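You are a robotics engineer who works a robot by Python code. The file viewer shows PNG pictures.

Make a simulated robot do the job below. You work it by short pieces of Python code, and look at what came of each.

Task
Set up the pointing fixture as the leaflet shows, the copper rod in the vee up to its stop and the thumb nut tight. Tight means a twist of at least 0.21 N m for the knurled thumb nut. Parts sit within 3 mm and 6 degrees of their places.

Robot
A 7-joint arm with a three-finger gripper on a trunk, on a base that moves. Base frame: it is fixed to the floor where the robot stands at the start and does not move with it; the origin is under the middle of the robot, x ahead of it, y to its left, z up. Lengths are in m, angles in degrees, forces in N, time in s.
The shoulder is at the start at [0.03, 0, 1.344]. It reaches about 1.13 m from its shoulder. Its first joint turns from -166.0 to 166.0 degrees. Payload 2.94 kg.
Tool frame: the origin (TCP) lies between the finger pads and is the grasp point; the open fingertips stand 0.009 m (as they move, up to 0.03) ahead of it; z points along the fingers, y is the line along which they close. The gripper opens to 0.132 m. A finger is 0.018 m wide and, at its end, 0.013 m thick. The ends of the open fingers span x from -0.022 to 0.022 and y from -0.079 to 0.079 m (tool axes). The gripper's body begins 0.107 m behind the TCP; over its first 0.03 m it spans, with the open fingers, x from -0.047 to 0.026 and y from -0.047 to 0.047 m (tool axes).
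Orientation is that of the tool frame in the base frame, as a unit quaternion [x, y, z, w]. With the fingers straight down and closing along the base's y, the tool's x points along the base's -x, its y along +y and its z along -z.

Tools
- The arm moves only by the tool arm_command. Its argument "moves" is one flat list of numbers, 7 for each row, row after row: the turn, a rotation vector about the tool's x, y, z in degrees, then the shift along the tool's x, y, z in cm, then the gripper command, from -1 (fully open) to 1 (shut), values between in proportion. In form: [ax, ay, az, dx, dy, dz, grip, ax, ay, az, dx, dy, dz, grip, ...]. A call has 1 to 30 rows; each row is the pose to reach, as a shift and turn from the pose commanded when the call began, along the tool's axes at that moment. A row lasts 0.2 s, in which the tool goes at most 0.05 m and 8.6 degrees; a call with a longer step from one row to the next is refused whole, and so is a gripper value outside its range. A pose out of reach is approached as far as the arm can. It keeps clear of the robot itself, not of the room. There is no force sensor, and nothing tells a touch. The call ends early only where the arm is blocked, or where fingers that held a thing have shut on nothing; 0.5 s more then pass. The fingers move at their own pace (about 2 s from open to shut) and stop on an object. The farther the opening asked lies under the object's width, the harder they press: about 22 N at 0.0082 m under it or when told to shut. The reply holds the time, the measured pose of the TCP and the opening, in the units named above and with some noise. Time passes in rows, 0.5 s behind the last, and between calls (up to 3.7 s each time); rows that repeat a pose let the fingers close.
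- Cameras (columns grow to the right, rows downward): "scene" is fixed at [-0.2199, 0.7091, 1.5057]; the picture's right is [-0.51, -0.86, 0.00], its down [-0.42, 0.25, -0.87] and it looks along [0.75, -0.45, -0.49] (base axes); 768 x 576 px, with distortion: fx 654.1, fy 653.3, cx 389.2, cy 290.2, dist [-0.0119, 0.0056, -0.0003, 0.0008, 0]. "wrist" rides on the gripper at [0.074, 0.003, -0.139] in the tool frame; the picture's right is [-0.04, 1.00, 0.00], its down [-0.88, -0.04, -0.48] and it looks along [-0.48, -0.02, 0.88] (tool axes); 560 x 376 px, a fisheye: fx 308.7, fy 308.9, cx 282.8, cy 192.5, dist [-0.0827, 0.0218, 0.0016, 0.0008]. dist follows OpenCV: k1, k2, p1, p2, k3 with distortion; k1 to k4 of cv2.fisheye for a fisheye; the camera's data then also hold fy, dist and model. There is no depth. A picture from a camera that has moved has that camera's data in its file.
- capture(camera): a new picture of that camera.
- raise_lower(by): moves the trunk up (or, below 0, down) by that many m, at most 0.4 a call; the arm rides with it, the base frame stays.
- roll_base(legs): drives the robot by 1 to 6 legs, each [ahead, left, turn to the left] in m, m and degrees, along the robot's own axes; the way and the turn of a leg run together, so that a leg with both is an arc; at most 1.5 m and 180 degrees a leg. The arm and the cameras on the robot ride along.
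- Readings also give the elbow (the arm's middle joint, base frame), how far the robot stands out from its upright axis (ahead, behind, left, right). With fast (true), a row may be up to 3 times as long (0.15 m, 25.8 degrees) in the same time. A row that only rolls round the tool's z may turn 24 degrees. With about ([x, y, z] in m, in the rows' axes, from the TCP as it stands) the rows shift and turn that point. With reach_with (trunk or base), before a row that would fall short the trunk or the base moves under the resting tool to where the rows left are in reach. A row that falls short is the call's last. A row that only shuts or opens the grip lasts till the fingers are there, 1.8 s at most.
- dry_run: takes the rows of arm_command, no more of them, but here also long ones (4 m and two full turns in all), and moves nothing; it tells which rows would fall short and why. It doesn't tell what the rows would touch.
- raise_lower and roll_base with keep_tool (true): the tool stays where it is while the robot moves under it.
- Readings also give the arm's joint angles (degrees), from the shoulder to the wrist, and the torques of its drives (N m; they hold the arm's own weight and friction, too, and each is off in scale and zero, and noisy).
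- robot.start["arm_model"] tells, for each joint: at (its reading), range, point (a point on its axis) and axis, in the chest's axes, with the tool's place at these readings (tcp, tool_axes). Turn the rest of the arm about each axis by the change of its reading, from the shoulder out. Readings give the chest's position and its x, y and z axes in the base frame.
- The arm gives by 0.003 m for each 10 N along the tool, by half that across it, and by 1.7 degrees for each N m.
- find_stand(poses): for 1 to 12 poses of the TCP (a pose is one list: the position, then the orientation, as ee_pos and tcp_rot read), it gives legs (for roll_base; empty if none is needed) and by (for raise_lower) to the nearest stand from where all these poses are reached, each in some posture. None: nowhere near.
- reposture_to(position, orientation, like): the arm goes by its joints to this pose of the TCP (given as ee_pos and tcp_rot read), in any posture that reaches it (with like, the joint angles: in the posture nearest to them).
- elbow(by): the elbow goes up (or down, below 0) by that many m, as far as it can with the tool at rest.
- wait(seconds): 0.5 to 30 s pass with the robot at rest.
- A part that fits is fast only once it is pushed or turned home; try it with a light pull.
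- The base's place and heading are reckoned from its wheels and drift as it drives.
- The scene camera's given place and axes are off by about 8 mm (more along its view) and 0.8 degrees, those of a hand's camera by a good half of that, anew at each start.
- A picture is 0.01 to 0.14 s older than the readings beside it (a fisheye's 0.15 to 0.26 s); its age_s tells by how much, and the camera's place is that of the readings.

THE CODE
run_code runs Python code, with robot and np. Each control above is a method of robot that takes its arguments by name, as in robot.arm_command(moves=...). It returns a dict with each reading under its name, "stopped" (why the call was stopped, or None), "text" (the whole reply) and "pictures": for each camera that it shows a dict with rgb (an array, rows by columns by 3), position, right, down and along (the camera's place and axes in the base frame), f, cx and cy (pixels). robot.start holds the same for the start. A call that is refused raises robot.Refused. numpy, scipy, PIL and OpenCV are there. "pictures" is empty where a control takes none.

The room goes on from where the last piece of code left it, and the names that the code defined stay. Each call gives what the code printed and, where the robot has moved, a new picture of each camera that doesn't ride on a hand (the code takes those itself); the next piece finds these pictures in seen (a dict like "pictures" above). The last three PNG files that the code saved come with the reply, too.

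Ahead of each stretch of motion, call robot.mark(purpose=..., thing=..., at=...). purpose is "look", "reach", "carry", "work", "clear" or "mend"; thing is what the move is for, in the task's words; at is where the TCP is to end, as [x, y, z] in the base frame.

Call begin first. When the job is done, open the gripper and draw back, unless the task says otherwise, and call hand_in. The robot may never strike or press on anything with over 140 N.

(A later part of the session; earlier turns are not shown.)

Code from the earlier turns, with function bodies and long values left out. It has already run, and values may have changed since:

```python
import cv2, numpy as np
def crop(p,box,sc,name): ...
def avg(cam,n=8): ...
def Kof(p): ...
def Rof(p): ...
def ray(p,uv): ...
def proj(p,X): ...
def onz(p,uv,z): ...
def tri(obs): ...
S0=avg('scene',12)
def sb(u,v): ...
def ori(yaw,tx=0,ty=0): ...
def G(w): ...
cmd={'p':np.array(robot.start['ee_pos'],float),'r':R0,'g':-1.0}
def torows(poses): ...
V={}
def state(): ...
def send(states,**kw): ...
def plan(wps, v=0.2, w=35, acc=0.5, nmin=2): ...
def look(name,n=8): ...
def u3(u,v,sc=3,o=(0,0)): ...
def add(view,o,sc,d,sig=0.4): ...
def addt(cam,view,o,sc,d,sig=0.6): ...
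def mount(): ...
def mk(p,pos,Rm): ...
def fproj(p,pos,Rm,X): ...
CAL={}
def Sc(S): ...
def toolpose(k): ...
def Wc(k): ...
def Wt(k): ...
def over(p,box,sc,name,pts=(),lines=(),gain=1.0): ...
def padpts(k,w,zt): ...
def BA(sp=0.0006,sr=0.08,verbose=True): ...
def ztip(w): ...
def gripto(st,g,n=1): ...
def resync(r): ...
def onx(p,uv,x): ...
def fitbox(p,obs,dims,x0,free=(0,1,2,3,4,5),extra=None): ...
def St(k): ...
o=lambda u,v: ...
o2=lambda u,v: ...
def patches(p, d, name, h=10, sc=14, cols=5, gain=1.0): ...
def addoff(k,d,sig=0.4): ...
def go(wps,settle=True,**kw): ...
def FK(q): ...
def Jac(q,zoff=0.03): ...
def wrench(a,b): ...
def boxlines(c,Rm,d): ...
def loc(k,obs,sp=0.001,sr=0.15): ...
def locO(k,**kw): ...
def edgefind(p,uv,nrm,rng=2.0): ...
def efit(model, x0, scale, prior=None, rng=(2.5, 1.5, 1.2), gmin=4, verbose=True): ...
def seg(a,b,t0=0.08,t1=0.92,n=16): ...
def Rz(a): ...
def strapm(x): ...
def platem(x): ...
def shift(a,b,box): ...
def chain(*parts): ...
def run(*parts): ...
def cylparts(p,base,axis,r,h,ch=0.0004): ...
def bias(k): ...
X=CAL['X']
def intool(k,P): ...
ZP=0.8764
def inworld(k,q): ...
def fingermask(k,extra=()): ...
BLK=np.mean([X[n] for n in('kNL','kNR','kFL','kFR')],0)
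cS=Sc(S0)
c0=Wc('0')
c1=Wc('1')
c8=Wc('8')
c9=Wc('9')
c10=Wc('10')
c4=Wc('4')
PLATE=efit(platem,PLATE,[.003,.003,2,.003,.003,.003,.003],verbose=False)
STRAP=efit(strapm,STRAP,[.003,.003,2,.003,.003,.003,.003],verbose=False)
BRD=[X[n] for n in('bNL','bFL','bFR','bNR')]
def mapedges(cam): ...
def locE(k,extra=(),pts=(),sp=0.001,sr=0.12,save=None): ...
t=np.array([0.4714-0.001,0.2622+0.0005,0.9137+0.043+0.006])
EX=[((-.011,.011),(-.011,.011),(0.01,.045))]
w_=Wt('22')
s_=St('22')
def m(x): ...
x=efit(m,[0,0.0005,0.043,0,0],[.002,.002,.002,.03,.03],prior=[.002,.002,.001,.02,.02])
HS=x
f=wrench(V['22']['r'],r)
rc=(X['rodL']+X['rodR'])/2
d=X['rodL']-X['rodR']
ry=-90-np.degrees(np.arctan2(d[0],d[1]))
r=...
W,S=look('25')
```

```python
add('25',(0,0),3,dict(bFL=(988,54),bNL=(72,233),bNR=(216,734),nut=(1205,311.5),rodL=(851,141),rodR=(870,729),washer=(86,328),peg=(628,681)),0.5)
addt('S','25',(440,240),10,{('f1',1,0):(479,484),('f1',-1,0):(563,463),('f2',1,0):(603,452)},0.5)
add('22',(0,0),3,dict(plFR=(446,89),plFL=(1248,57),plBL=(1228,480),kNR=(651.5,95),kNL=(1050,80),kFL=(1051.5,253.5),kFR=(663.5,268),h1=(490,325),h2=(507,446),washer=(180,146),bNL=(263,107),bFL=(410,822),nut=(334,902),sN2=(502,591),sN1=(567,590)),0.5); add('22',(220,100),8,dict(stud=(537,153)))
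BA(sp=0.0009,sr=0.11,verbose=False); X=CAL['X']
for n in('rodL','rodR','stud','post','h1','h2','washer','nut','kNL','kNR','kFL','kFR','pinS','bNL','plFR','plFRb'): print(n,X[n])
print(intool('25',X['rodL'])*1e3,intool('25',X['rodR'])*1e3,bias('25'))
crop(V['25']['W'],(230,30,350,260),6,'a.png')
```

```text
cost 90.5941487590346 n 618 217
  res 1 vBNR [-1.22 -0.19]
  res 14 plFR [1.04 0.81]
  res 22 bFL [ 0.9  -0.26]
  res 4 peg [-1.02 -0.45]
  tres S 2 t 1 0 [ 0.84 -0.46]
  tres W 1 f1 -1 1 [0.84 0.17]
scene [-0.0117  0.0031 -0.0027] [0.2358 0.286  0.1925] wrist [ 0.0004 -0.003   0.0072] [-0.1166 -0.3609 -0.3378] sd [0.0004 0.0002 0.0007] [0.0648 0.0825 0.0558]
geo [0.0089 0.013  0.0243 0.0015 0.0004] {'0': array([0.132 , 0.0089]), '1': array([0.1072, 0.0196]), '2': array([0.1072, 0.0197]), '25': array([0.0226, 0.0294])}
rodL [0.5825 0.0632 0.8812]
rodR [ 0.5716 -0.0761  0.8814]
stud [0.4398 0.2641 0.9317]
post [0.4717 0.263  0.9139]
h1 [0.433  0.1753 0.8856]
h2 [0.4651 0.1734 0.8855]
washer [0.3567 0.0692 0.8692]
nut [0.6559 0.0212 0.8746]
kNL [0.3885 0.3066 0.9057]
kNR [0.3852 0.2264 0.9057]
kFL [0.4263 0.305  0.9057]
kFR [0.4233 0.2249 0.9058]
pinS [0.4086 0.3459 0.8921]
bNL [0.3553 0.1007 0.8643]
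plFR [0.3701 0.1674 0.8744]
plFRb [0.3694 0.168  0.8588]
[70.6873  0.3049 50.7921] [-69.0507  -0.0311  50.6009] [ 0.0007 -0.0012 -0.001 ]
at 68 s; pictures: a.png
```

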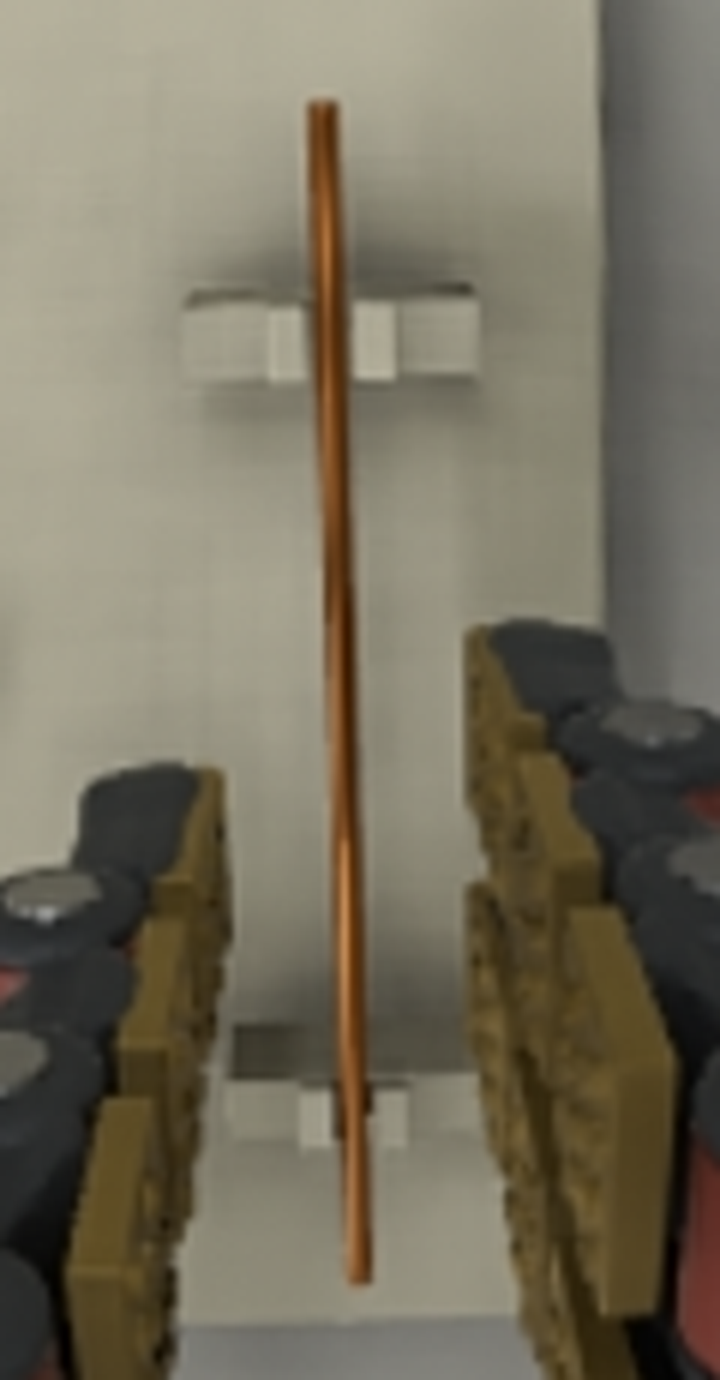

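```python
def remap():
    global X,BLK,cS,c0,c1,c8,c9,c10,c4,PLATE,STRAP,BRD
    X=CAL['X']; BLK=np.mean([X[n] for n in('kNL','kNR','kFL','kFR')],0)
    cS=Sc(S0); c0=Wc('0'); c1=Wc('1'); c8=Wc('8'); c9=Wc('9'); c10=Wc('10'); c4=Wc('4')
    PLATE=efit(platem,PLATE,[.003,.003,2,.003,.003,.003,.003],verbose=False); STRAP=efit(strapm,STRAP,[.003,.003,2,.003,.003,.003,.003],verbose=False)
    BRD=[X[n] for n in('bNL','bFL','bFR','bNR')]
remap(); print(BLK,PLATE,STRAP)
rc=(X['rodL']+X['rodR'])/2
r=run(('m',[dict(p=[rc[0]-0.0007,rc[1]+0.0008,0.9065],g=G(0.016))],dict(v=0.06)),('g',1.0,2))
W,S=look('26'); locE('26'); crop(W,(230,50,350,300),5,'a.png'); crop(S,(440,240,560,340),10,'c.png'); print(intool('26',X['rodL'])*1e3,intool('26',X['rodR'])*1e3)
```

```text
[0.4058 0.2657 0.9057] [ 0.4314  0.2644 -2.1829  0.1168  0.1997  0.8743  0.8591] [ 0.4647  0.1735 -3.0479  0.085   0.02    0.8851  0.8764]
rows 7 t 70.9 stopped None pos [0.5768, -0.0052, 0.9065] err mm [0.5 0.4 0. ] rot err [-0.07  0.25  0.16] w 0.0034
  q [0.7, 36.4, 35.7, 87.4, -0.1, 20.4, 93.8] tau [3.09, -27.55, -18.96, -5.05, -0.35, -0.49, -0.22] chest [0.0078, 0.001, 1.3408]
26 tcp [ 0.5771 -0.0063  0.905 ] tcp-cmd [ 0.72 -0.74 -1.5 ] rot [-0.12  0.22  0.11] n 39 rms px 0.24
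[69.8604  0.214  23.6232] [-69.8777  -0.068   23.801 ]
at 71 s; pictures: scene, a.png, c.png
```

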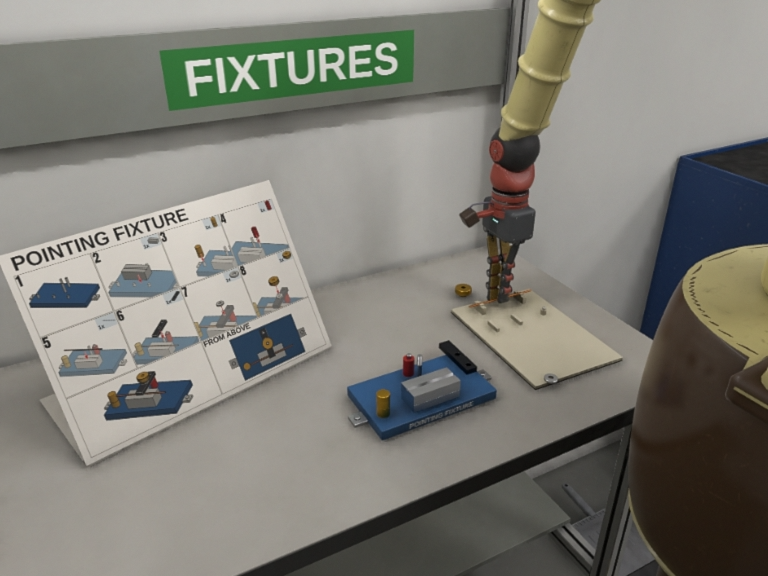

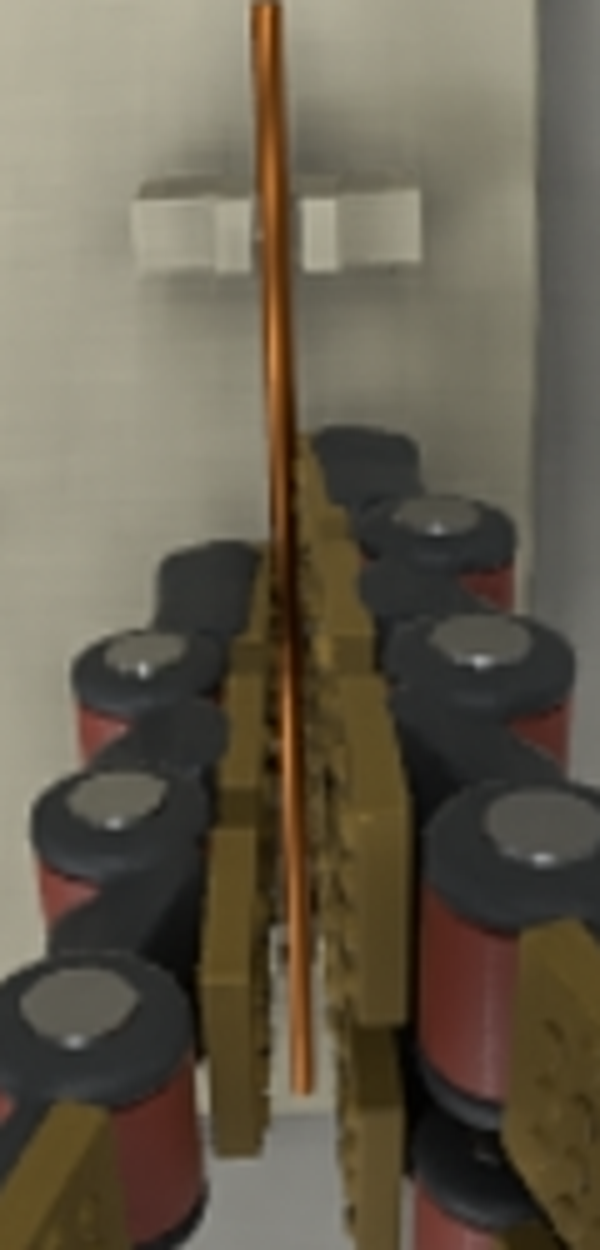

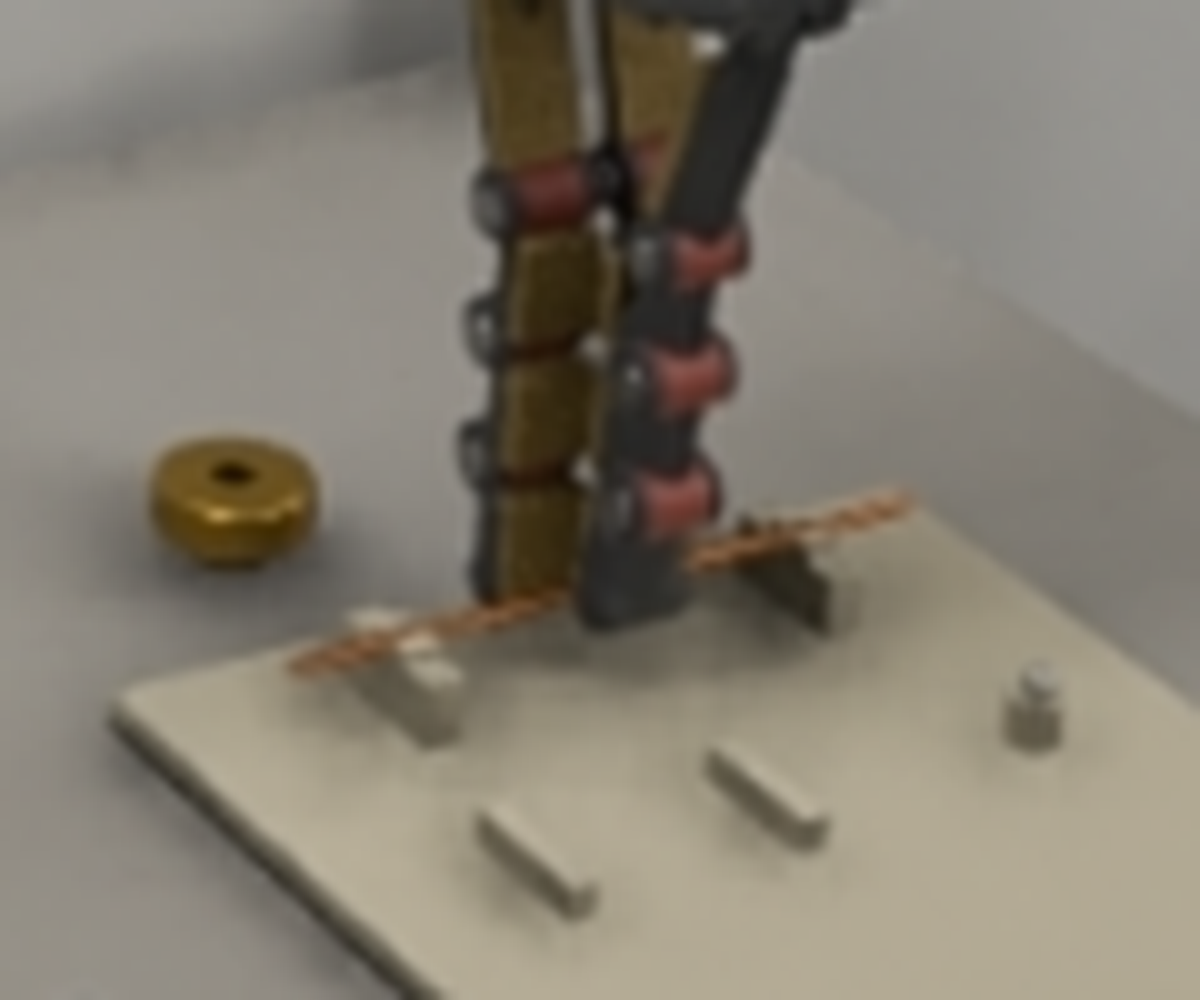

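```python
for k,a,b in[('25',[u3(1016,451),u3(1055,522),u3(1108,629)],[u3(715,538),u3(686,621),u3(650,741)]),('26',[u3(u,v,5,(230,50)) for u,v in[(440,514),(480,640),(545,825)]],[u3(u,v,5,(230,50)) for u,v in[(145,653),(116,797),(77,1005)]])]:
    print(k,[(onx(Wt(k),u,0.0235)*1e3).round(1)[1:] for u in a],[(onx(Wt(k),u,0.0105)*1e3).round(1)[1:] for u in b])
over(Sc(V['26']['S']),(475,275,525,315),24,'a.png',padpts('26',.0034,.0278)[:4],[seg(X['rodL'],X['rodR'],0,1)],gain=1.3)
over(Wc('26'),(255,125,325,185),16,'b.png',padpts('26',.004,.0278)[:4],gain=1.3)
```

```text
25 [array([23.7,  0. ]), array([ 24.6, -25.7]), array([ 25.1, -51.9])] [array([-24. ,  -0.3]), array([-24.8, -25.7]), array([-25.2, -51.8])]
26 [array([13.7, -2.5]), array([ 14. , -28.5]), array([ 14.8, -54.1])] [array([-13.9,  -2.5]), array([-14.5, -28. ]), array([-15.1, -54. ])]
at 71 s; pictures: a.png, b.png
```

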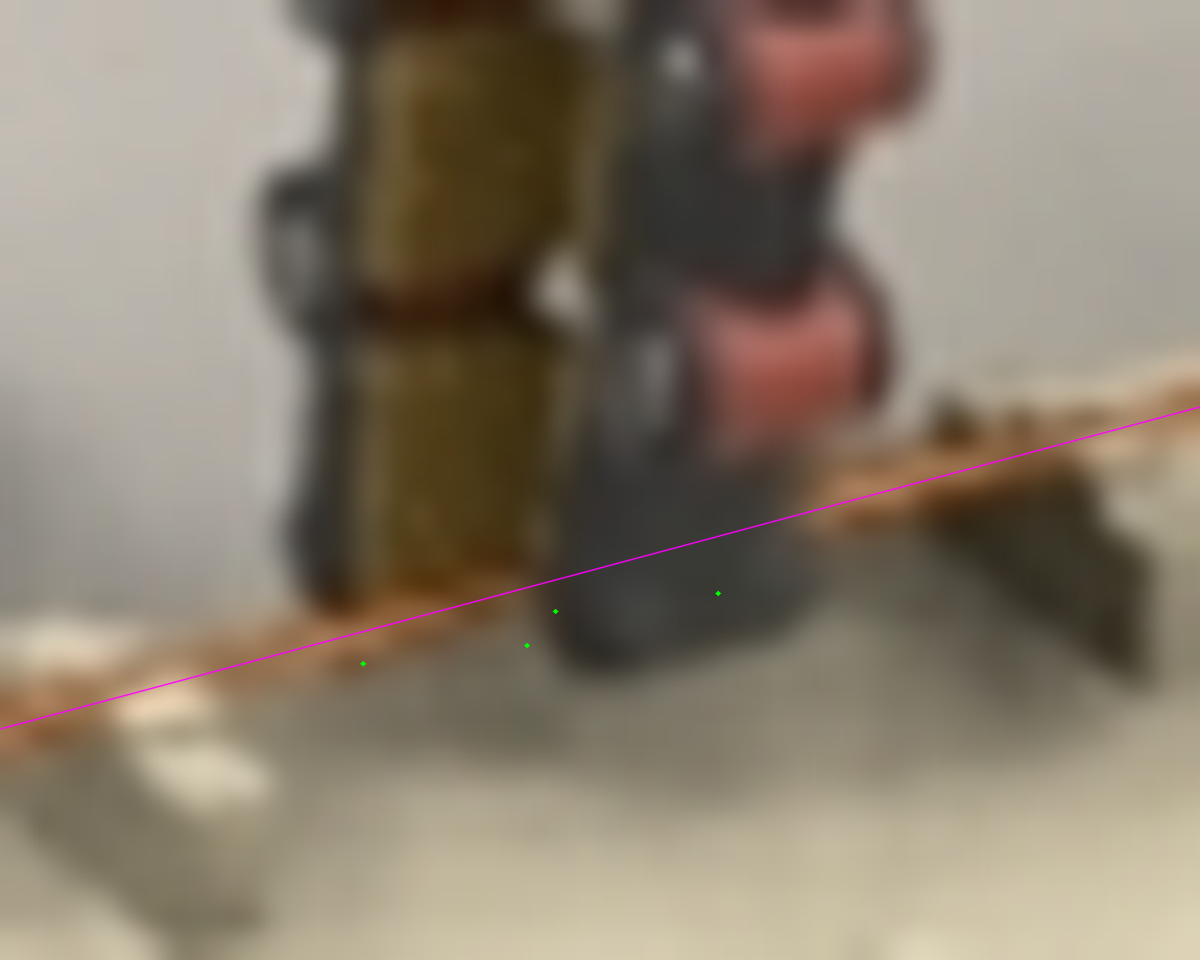

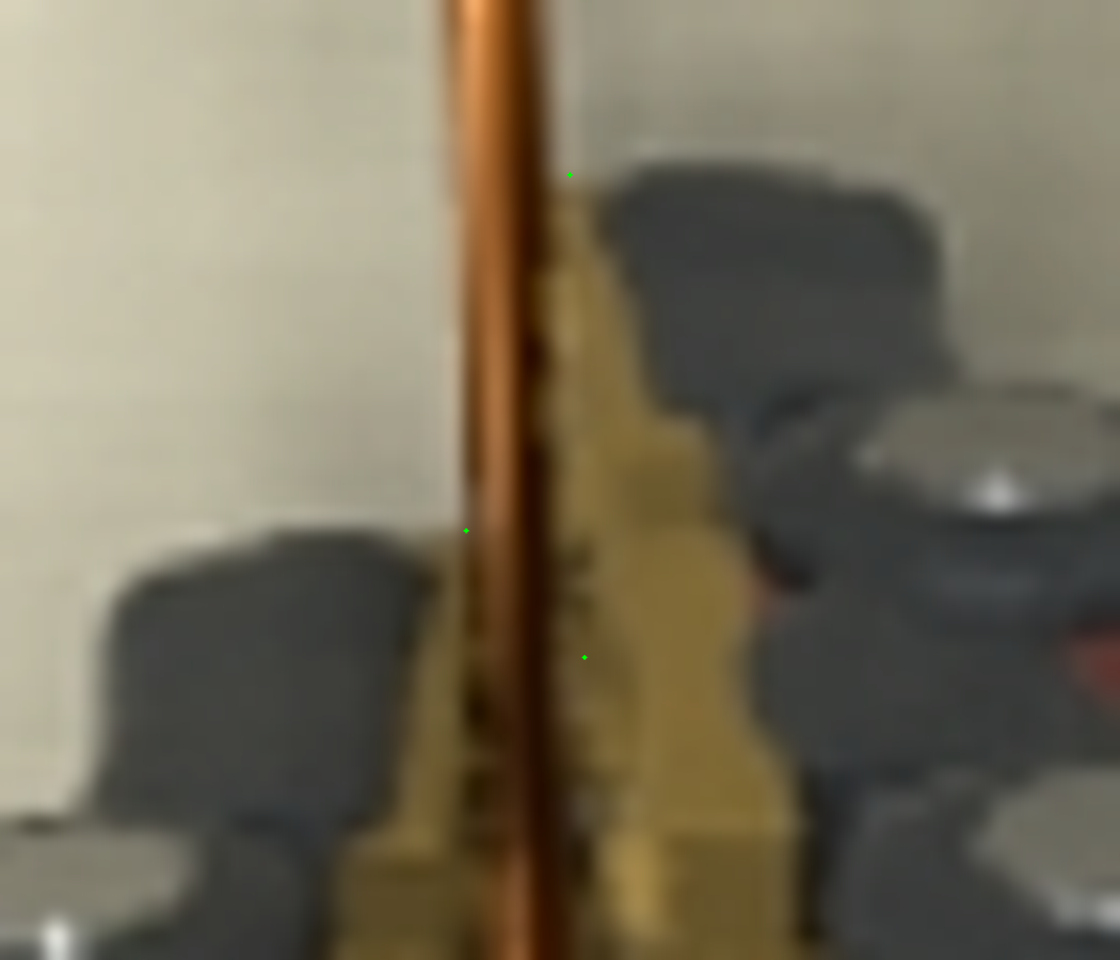

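```python
robot.mark(purpose='carry',thing='copper rod',at=[0.4058,0.2662,0.934])
t=np.array([0.4057-0.0009,0.2657-0.0035,0.942])
r=run(('m',[dict(dp=[0,0,0.02]),dict(p=[0.46,0.15,0.98],yaw=-93),dict(p=t+[0,-0.004,0.02],yaw=-92.25),dict(p=t)],dict(v=0.16,acc=0.7)),('s',))
W,S=look('27'); EX=[((-.07,.07),(-.003,.003),(0.022,.026))]; locE('27',EX,save='a.png'); crop(W,(255,20,315,110),12,'b.png'); crop(S,(360,340,490,430),10,'c.png')
```

```text
rows 17 t 74.6 stopped None pos [0.4062, 0.2625, 0.9419] err mm [ 1.4  0.3 -0.1] rot err [-0.08  0.08 -0.02] w 0.0034
  q [-34.8, 24.0, 40.8, 101.1, 0.1, 14.0, 126.8] tau [3.47, -22.68, -17.3, -3.74, -0.43, -0.54, -0.25] chest [0.0054, 0.0047, 1.3403]
27 tcp [0.4067 0.2613 0.9412] tcp-cmd [ 1.91 -0.9  -0.76] rot [0.01 0.26 0.11] n 86 rms px 0.31
at 75 s; pictures: scene, a.png, b.png, c.png
```

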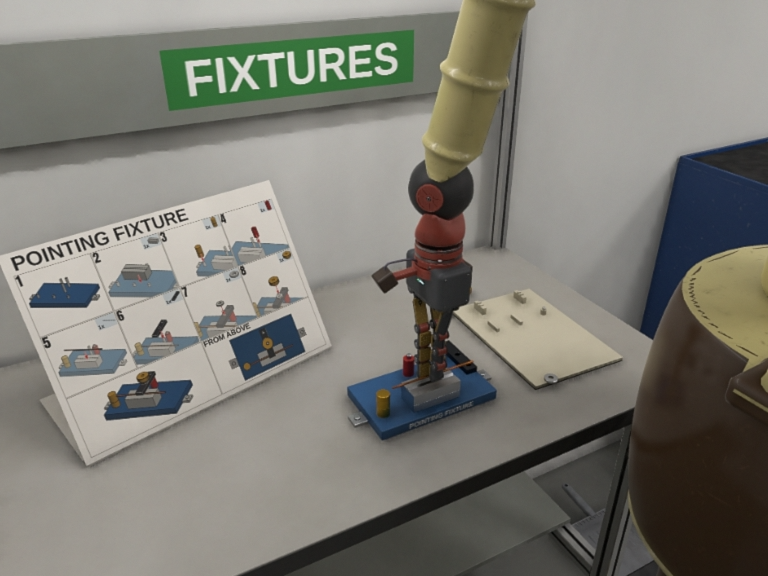

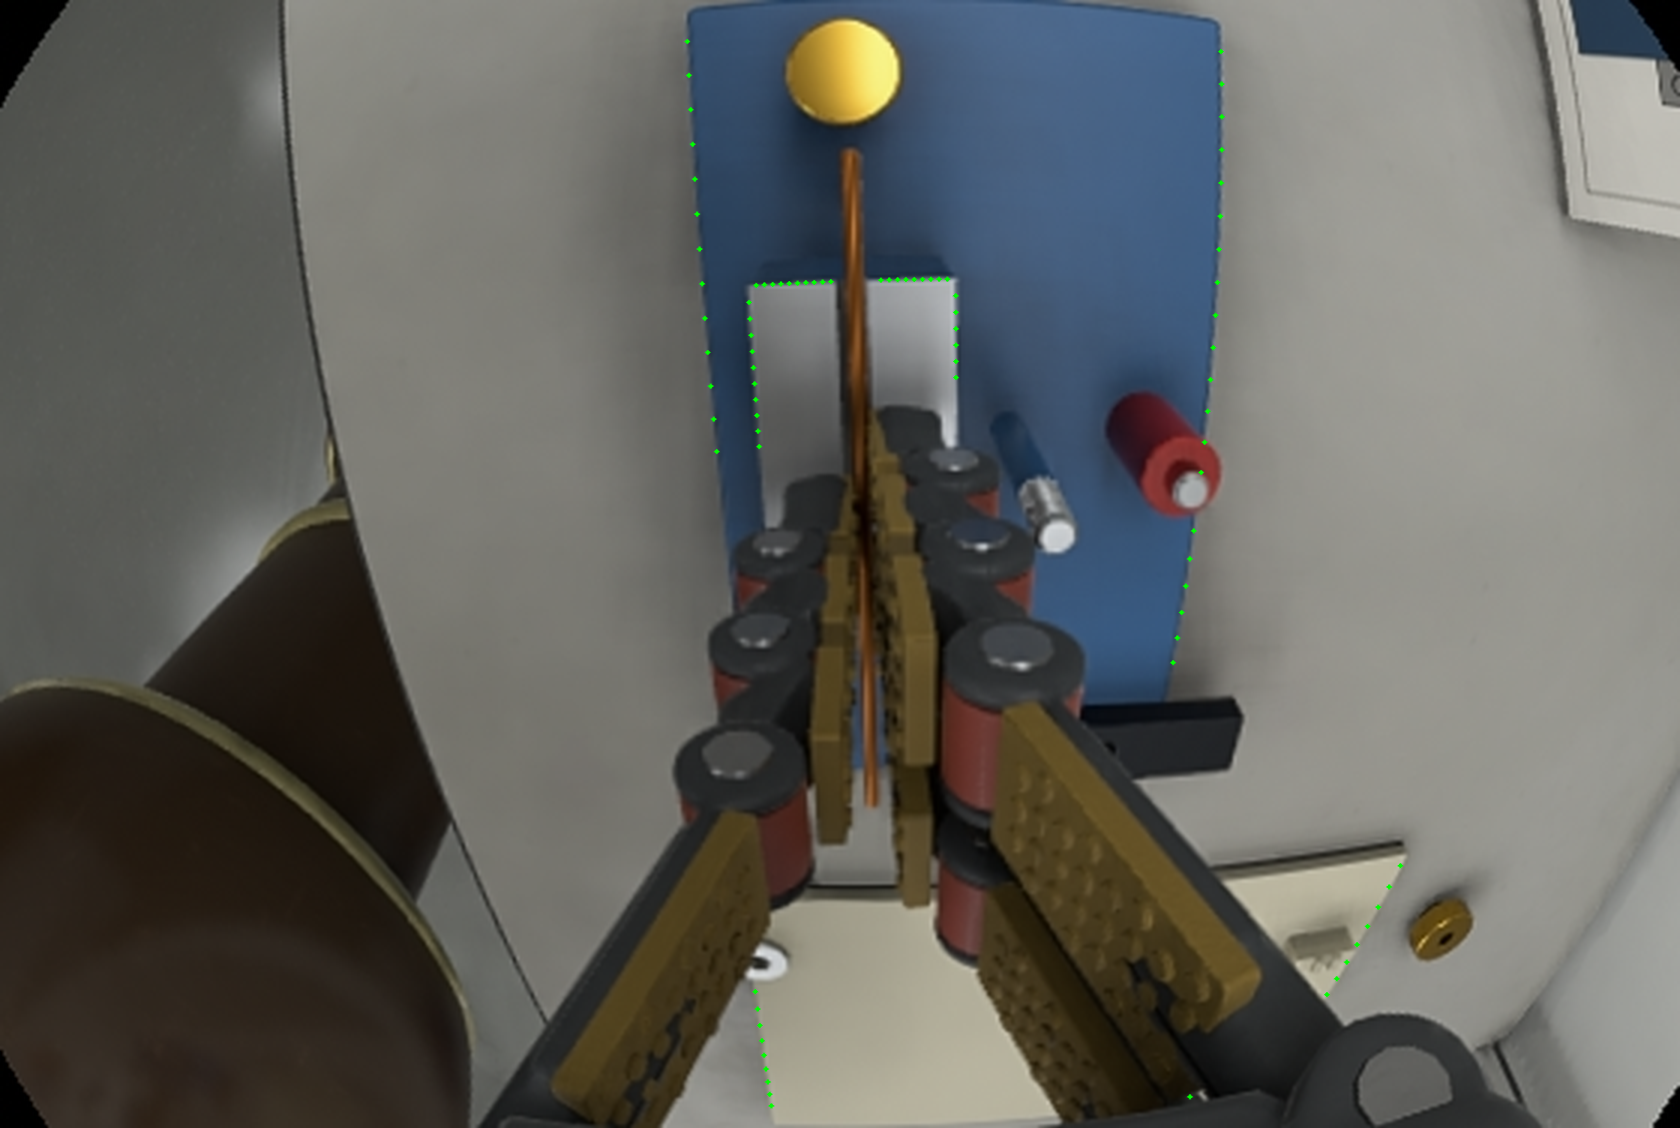

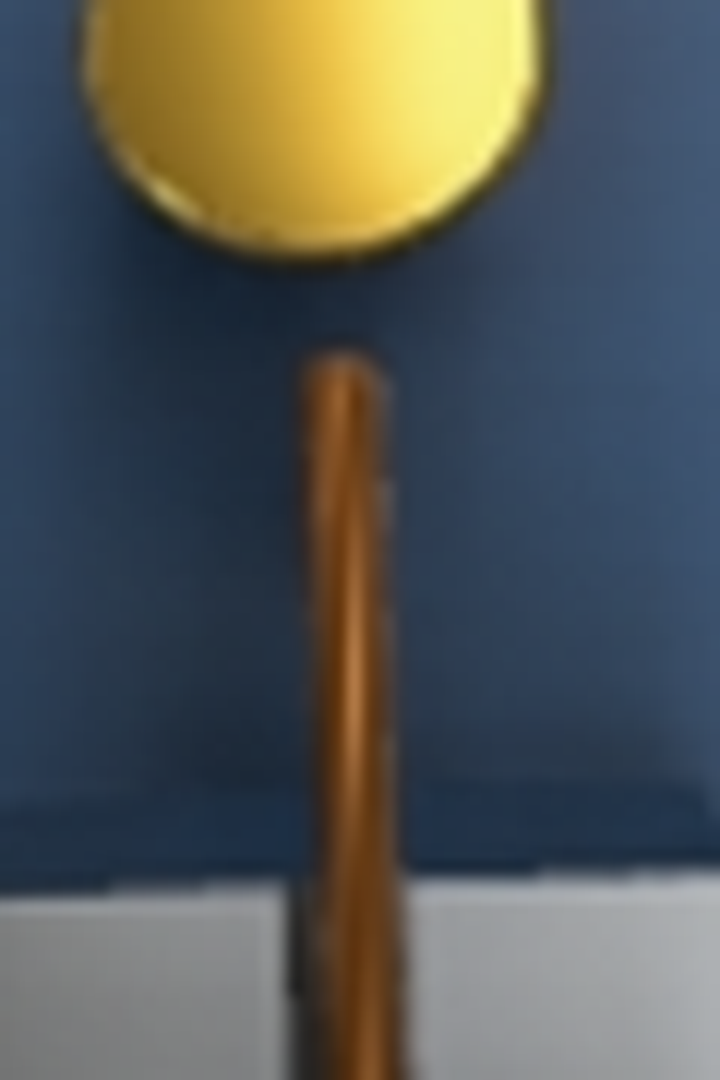

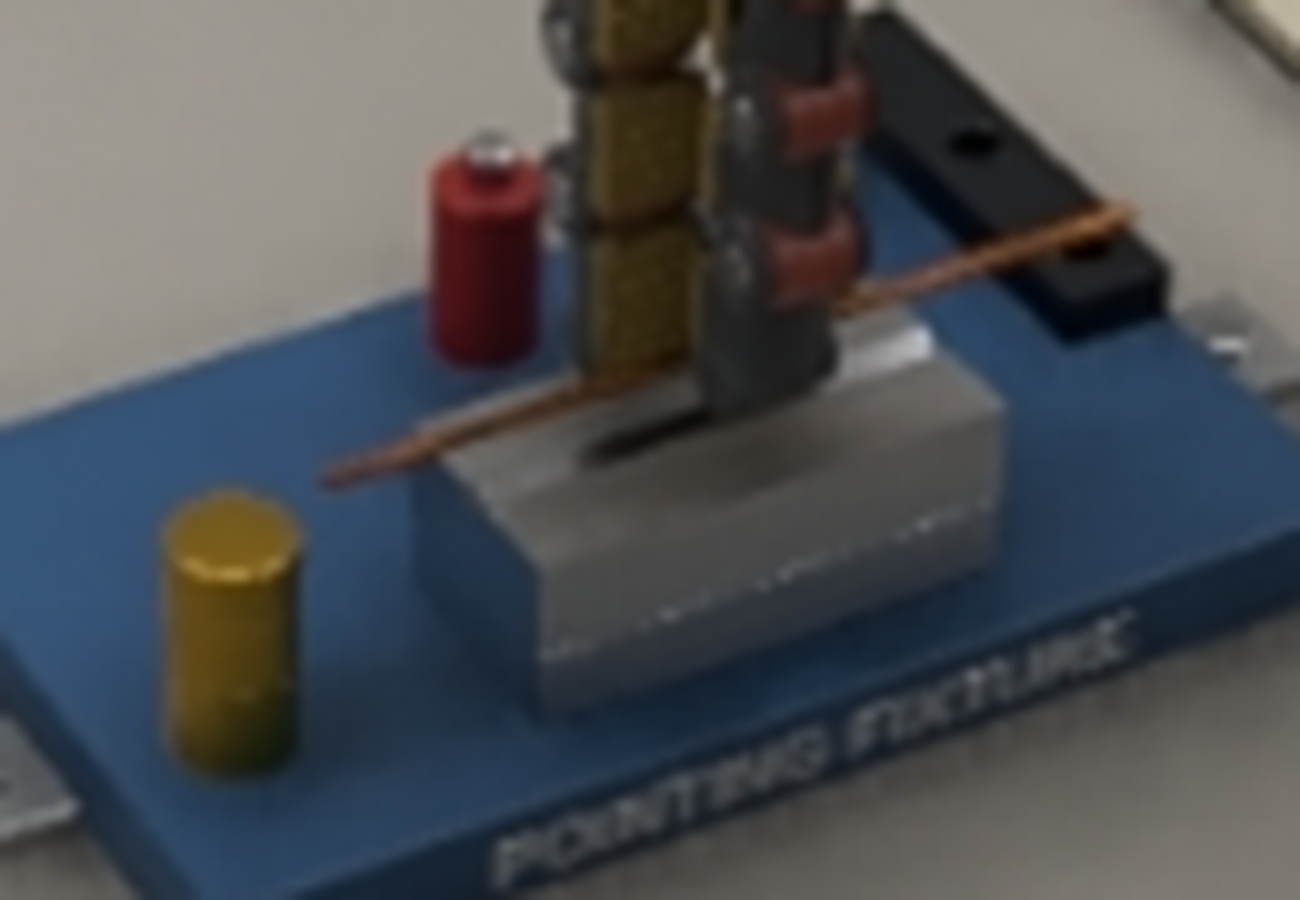

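```python
c=Wc('27'); print(onz(c,u3(345,350,12,(255,20)),0.917),onz(c,u3(843,71),0.9145),onz(c,u3(325,266,12,(255,20)),0.9145))
r=run(('m',[dict(dp=[-0.001,0.0008,-0.0065]),dict(dp=[0.0001,0.0035,-0.0012])],dict(v=0.015,acc=0.4)),('s',))
W,S=look('28'); locE('28',EX); print(wrench(V['27']['r'],r)); crop(W,(245,10,335,140),8,'b.png'); crop(S,(360,340,490,430),8,'c.png')
```

```text
[0.4093 0.3313 0.917 ] [0.409  0.3451 0.9145] [0.4087 0.3351 0.9145]
rows 7 t 76.0 stopped None pos [0.4056, 0.2653, 0.9347] err mm [ 1.7 -1.2  0.4] rot err [-0.08  0.08 -0.02] w 0.0034
  q [-35.2, 25.1, 40.9, 100.2, -0.1, 13.6, 127.5] tau [2.45, -22.17, -16.64, -3.99, -0.25, -0.78, -0.22] chest [0.0053, 0.0045, 1.3403]
28 tcp [0.4054 0.2643 0.9342] tcp-cmd [ 1.47 -2.19 -0.08] rot [-0.14  0.28  0.08] n 85 rms px 0.36
(array([ 0.65, -2.29,  2.54, -0.  ,  0.01,  0.03]), array([-0.02, -0.3 ,  0.25, -0.06, -0.  , -0.  ,  0.  ]))
at 76 s; pictures: scene, b.png, c.png
```

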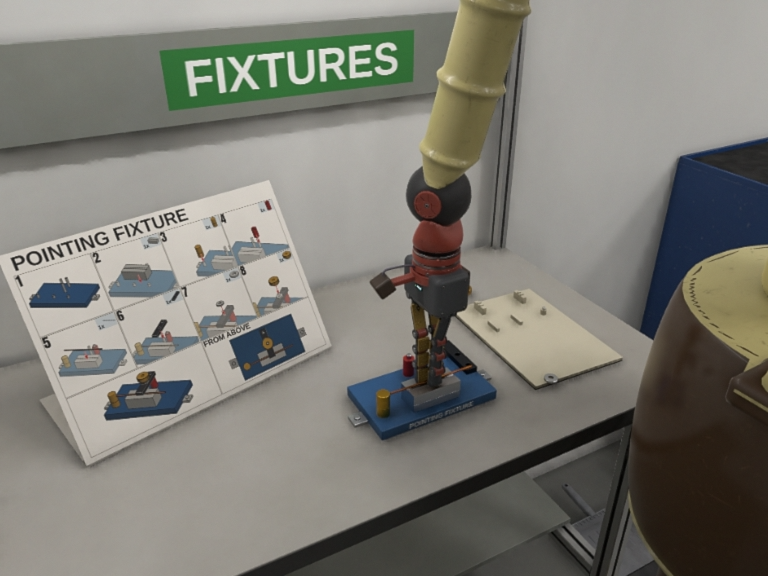

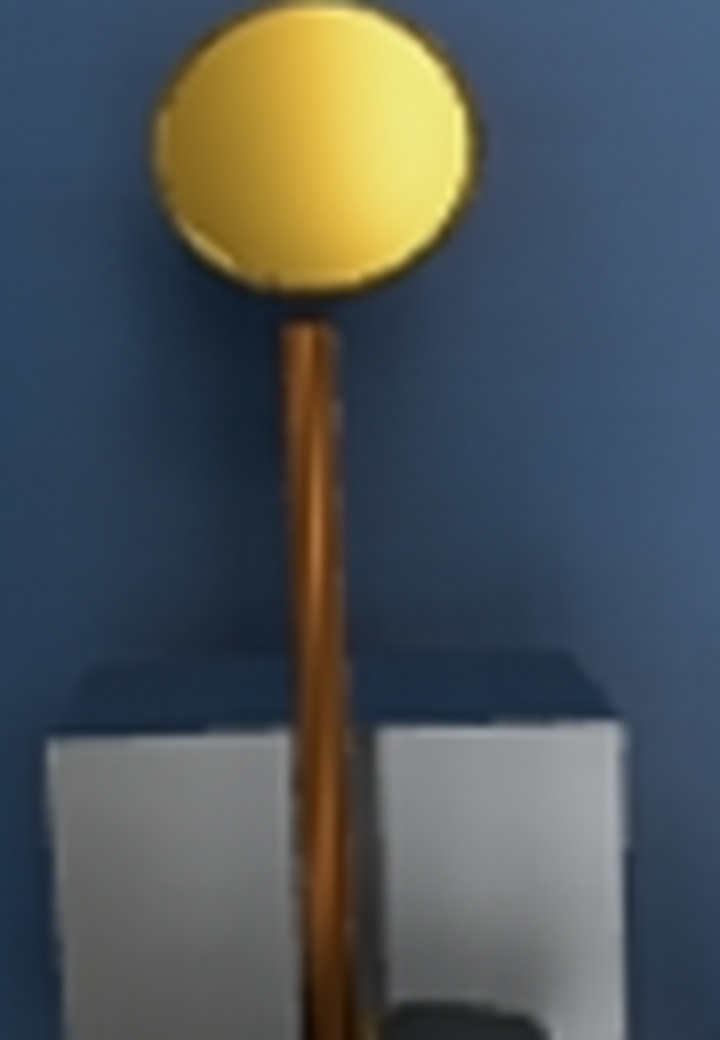

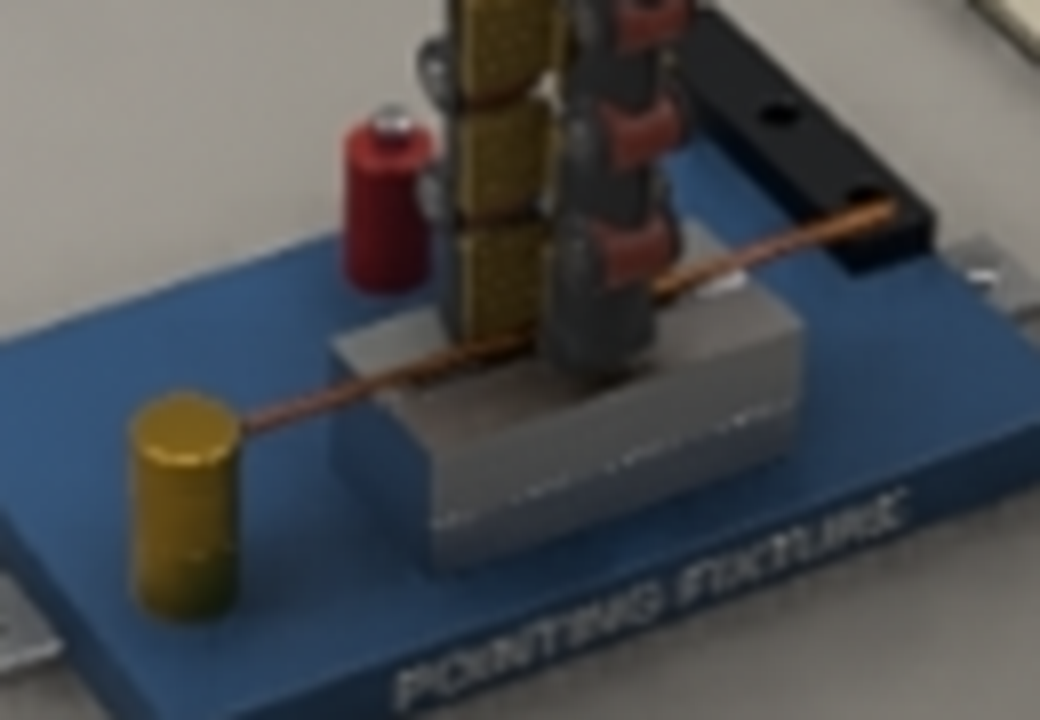

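```python
r=run(('m',[dict(dp=[0.0007,0.0013,-0.0012])],dict(v=0.01,acc=0.2)),('s',))
W,S=look('29'); locE('29',EX); print(wrench(V['27']['r'],r)); crop(W,(245,10,335,140),8,'b.png')
```

```text
rows 3 t 76.8 stopped None pos [0.4053, 0.2662, 0.9344] err mm [ 0.7 -1.6  1.3] rot err [-0.24  0.09 -0.02] w 0.0034
  q [-35.5, 25.3, 40.9, 100.0, -0.3, 13.8, 128.0] tau [1.78, -21.27, -16.93, -4.55, -0.07, -1.2, -0.34] chest [0.005, 0.0022, 1.3421]
29 tcp [0.4054 0.2659 0.9342] tcp-cmd [ 0.8  -1.86  1.14] rot [-0.17  0.17  0.08] n 89 rms px 0.37
(array([ 0.72, -4.82,  5.06, -0.03, -0.02, -0.05]), array([ 0.34,  0.06, -0.05,  0.  ,  0.09,  0.  , -0.04]))
at 77 s; pictures: scene, b.png
```

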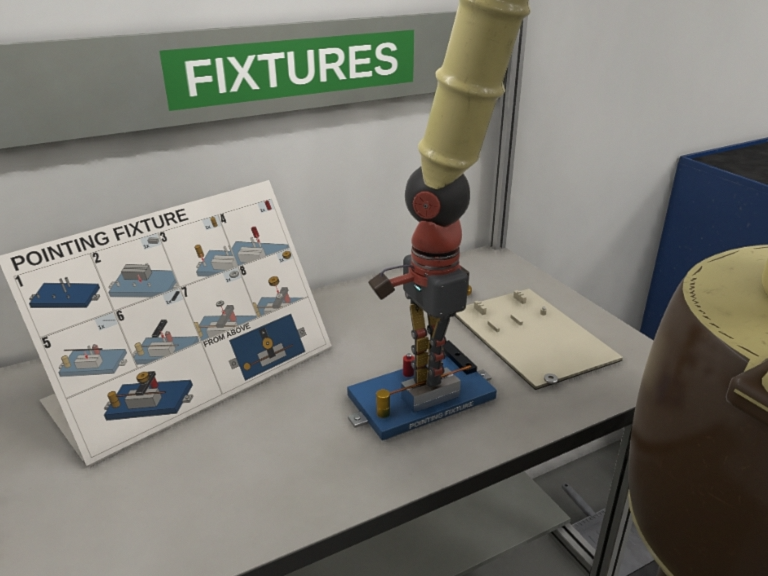

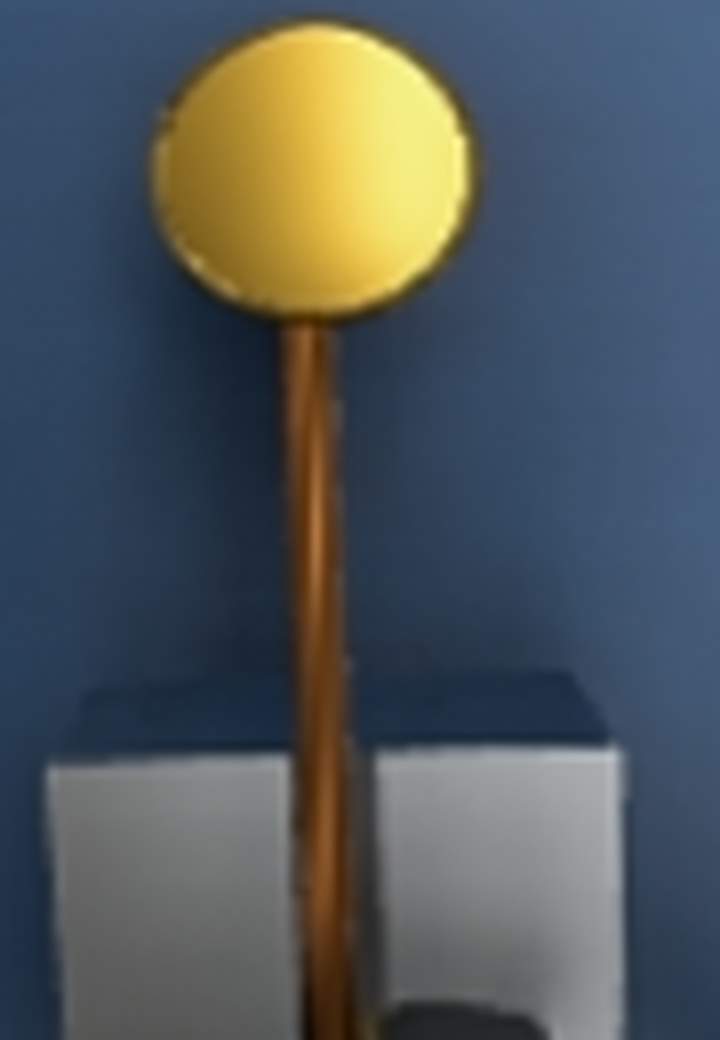

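```python
robot.mark(purpose='clear',thing='copper rod',at=[0.4055,0.266,0.937])
s=state(); st=[]
for dz,dy in[(0.0008,-0.0002),(0.0012,-0.0003),(0.002,-0.0003),(0.0035,-0.0003)]:
    q=s.copy(); q[2]+=dz; q[1]+=dy; q[6]=G(0.0135); st.append(q)
r=send(st)
W,S=look('30'); locE('30',EX); print(wrench(V['27']['r'],r)); crop(W,(245,10,335,140),8,'b.png'); crop(S,(360,340,490,430),8,'c.png'); crop(W,(200,100,400,300),5,'a.png')
```

```text
rows 4 t 82.8 stopped None pos [0.4061, 0.2677, 0.9364] err mm [ 1.5  0.2 -0.2] rot err [ 0.    0.   -0.02] w 0.0128
  q [-35.3, 25.0, 40.8, 100.2, 0.2, 13.8, 127.3] tau [2.35, -23.01, -17.53, -4.26, -0.3, -0.62, -0.23] chest [0.0056, 0.0042, 1.3424]
30 tcp [0.4059 0.2668 0.9357] tcp-cmd [ 1.3  -0.66 -0.9 ] rot [0.04 0.28 0.09] n 94 rms px 0.29
(array([ 0.96, -2.03, -0.35,  0.02, -0.01,  0.01]), array([-0.11, -0.01,  0.13, -0.22, -0.03,  0.02,  0.01]))
at 83 s; pictures: scene, b.png, c.png, a.png
```

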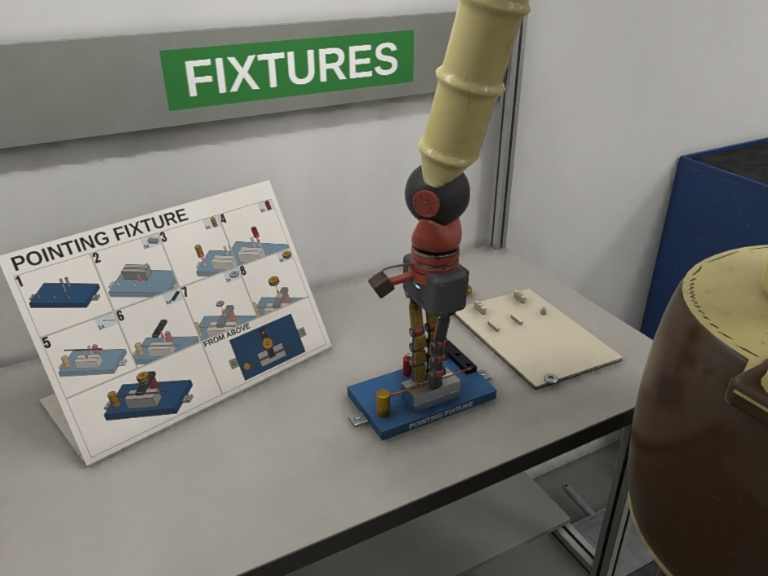

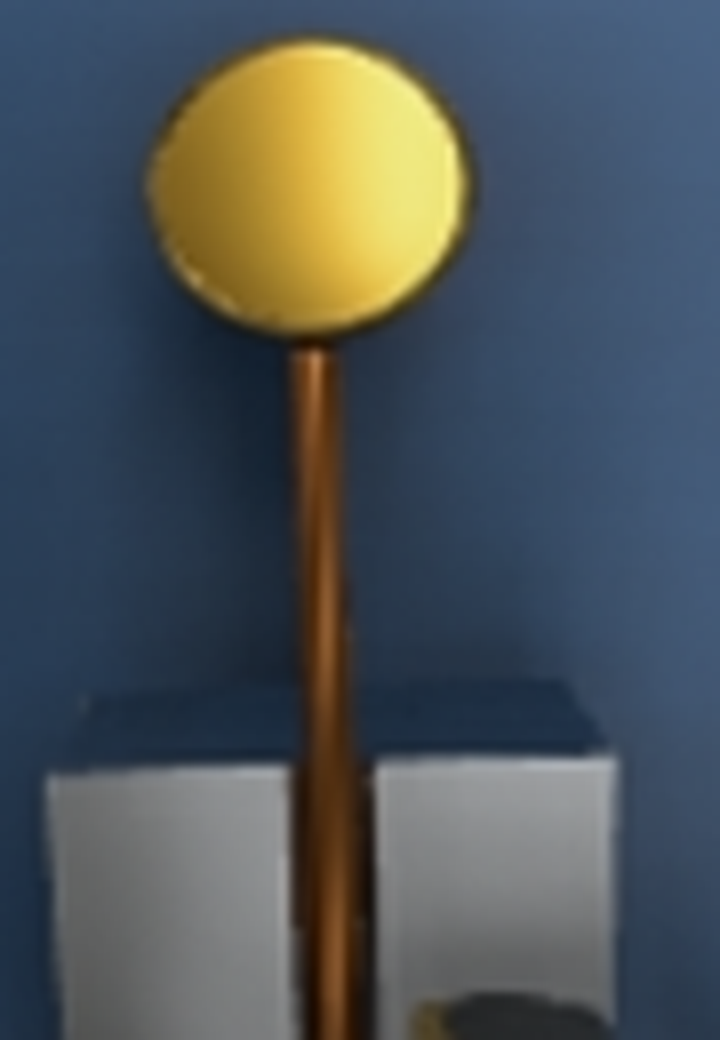

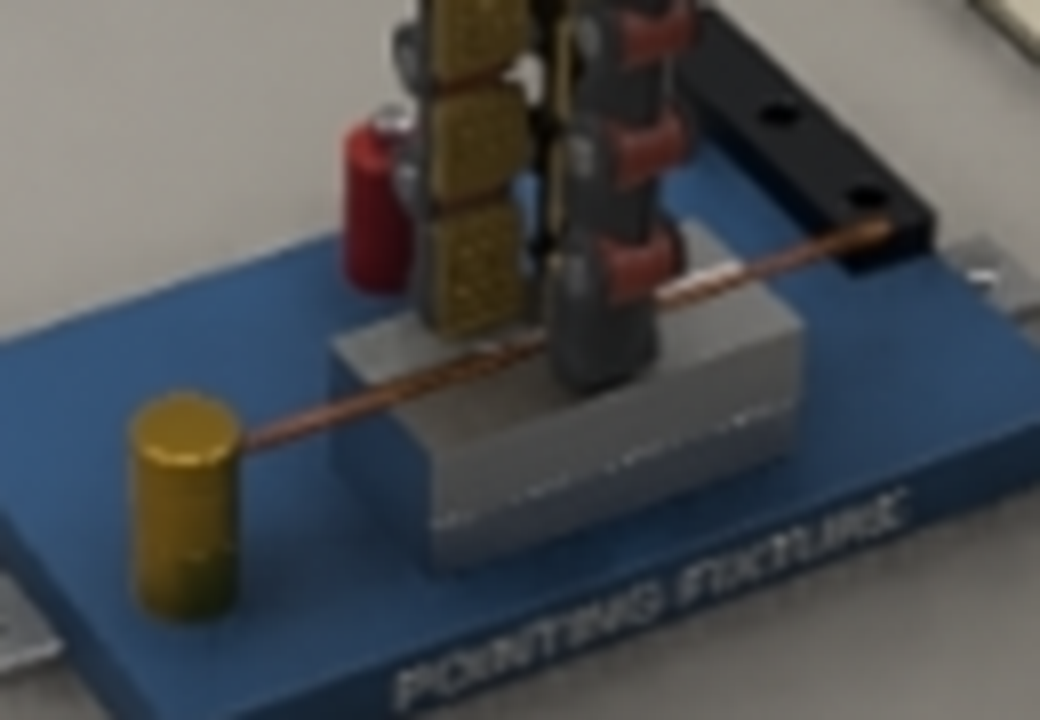

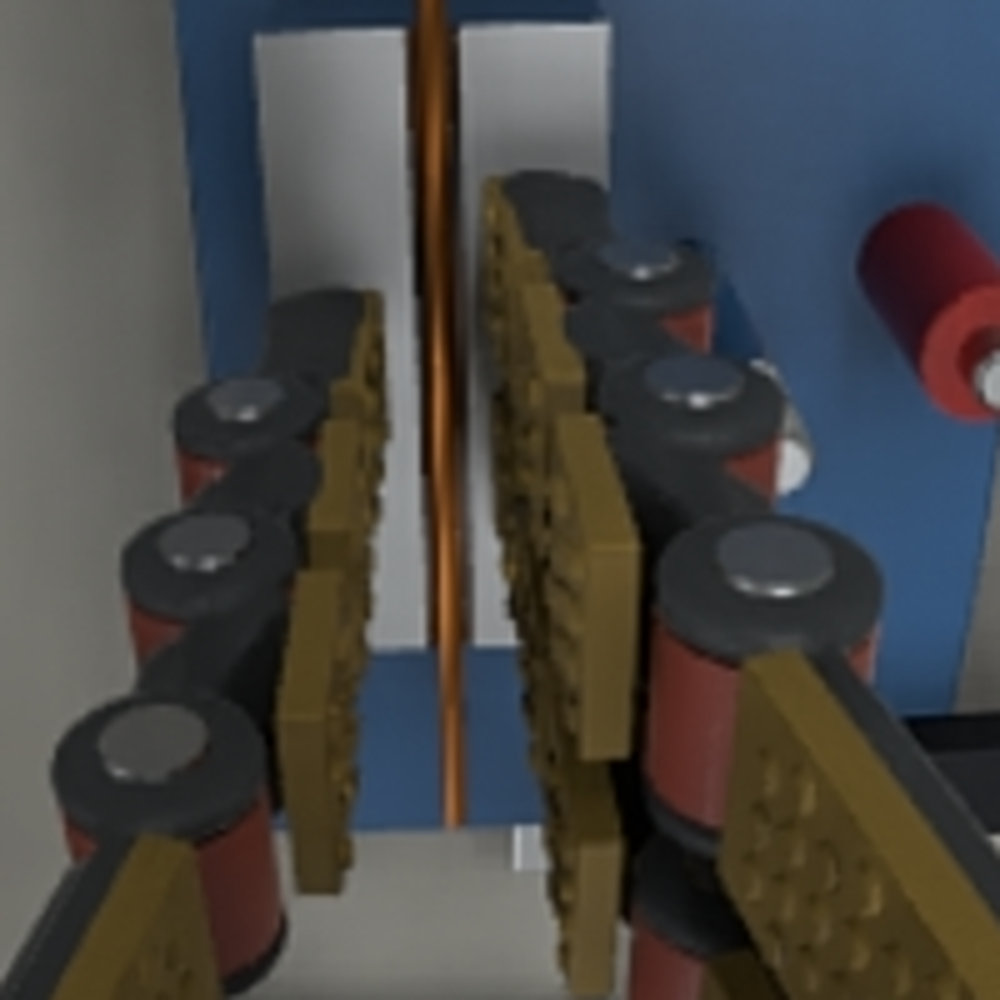

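```python
robot.mark(purpose='reach',thing='strap',at=[0.4647,0.1735,0.9085])
r=run(('m',[dict(dp=[-0.001,-0.002,0.03]),dict(p=[0.43,0.215,0.985],yaw=-50,g=G(0.03)),dict(p=[0.462,0.176,0.958],yaw=-7,g=G(0.04)),dict(p=[0.4638,0.1741,0.932],yaw=-3.15)],dict(v=0.16,w=41)),('s',))
W,S=look('31'); locE('31',save='a.png'); print(intool('31',X['h1'])*1e3,intool('31',X['h2'])*1e3)
patches(Wc('31'),{n:X[n] for n in('h1','h2','stud','post','washer')},'b.png',h=15,sc=10,gain=1.5)
```

```text
rows 16 t 86.5 stopped None pos [0.4651, 0.1733, 0.9321] err mm [ 1.3 -0.8  0.1] rot err [ 0.11 -0.   -0.06] w 0.0405
  q [-21.6, 25.7, 41.3, 98.6, 0.7, 14.1, 24.2] tau [2.71, -22.43, -17.16, -4.01, -0.34, -0.55, -0.19] chest [0.0059, 0.0021, 1.3411]
31 tcp [0.4643 0.1736 0.9302] tcp-cmd [ 0.45 -0.48 -1.82] rot [0.04 0.1  0.01] n 212 rms px 0.26
[31.2419 -0.1104 44.6698] [-0.9363 -0.1589 44.6376]
at 86 s; pictures: scene, a.png, b.png
```

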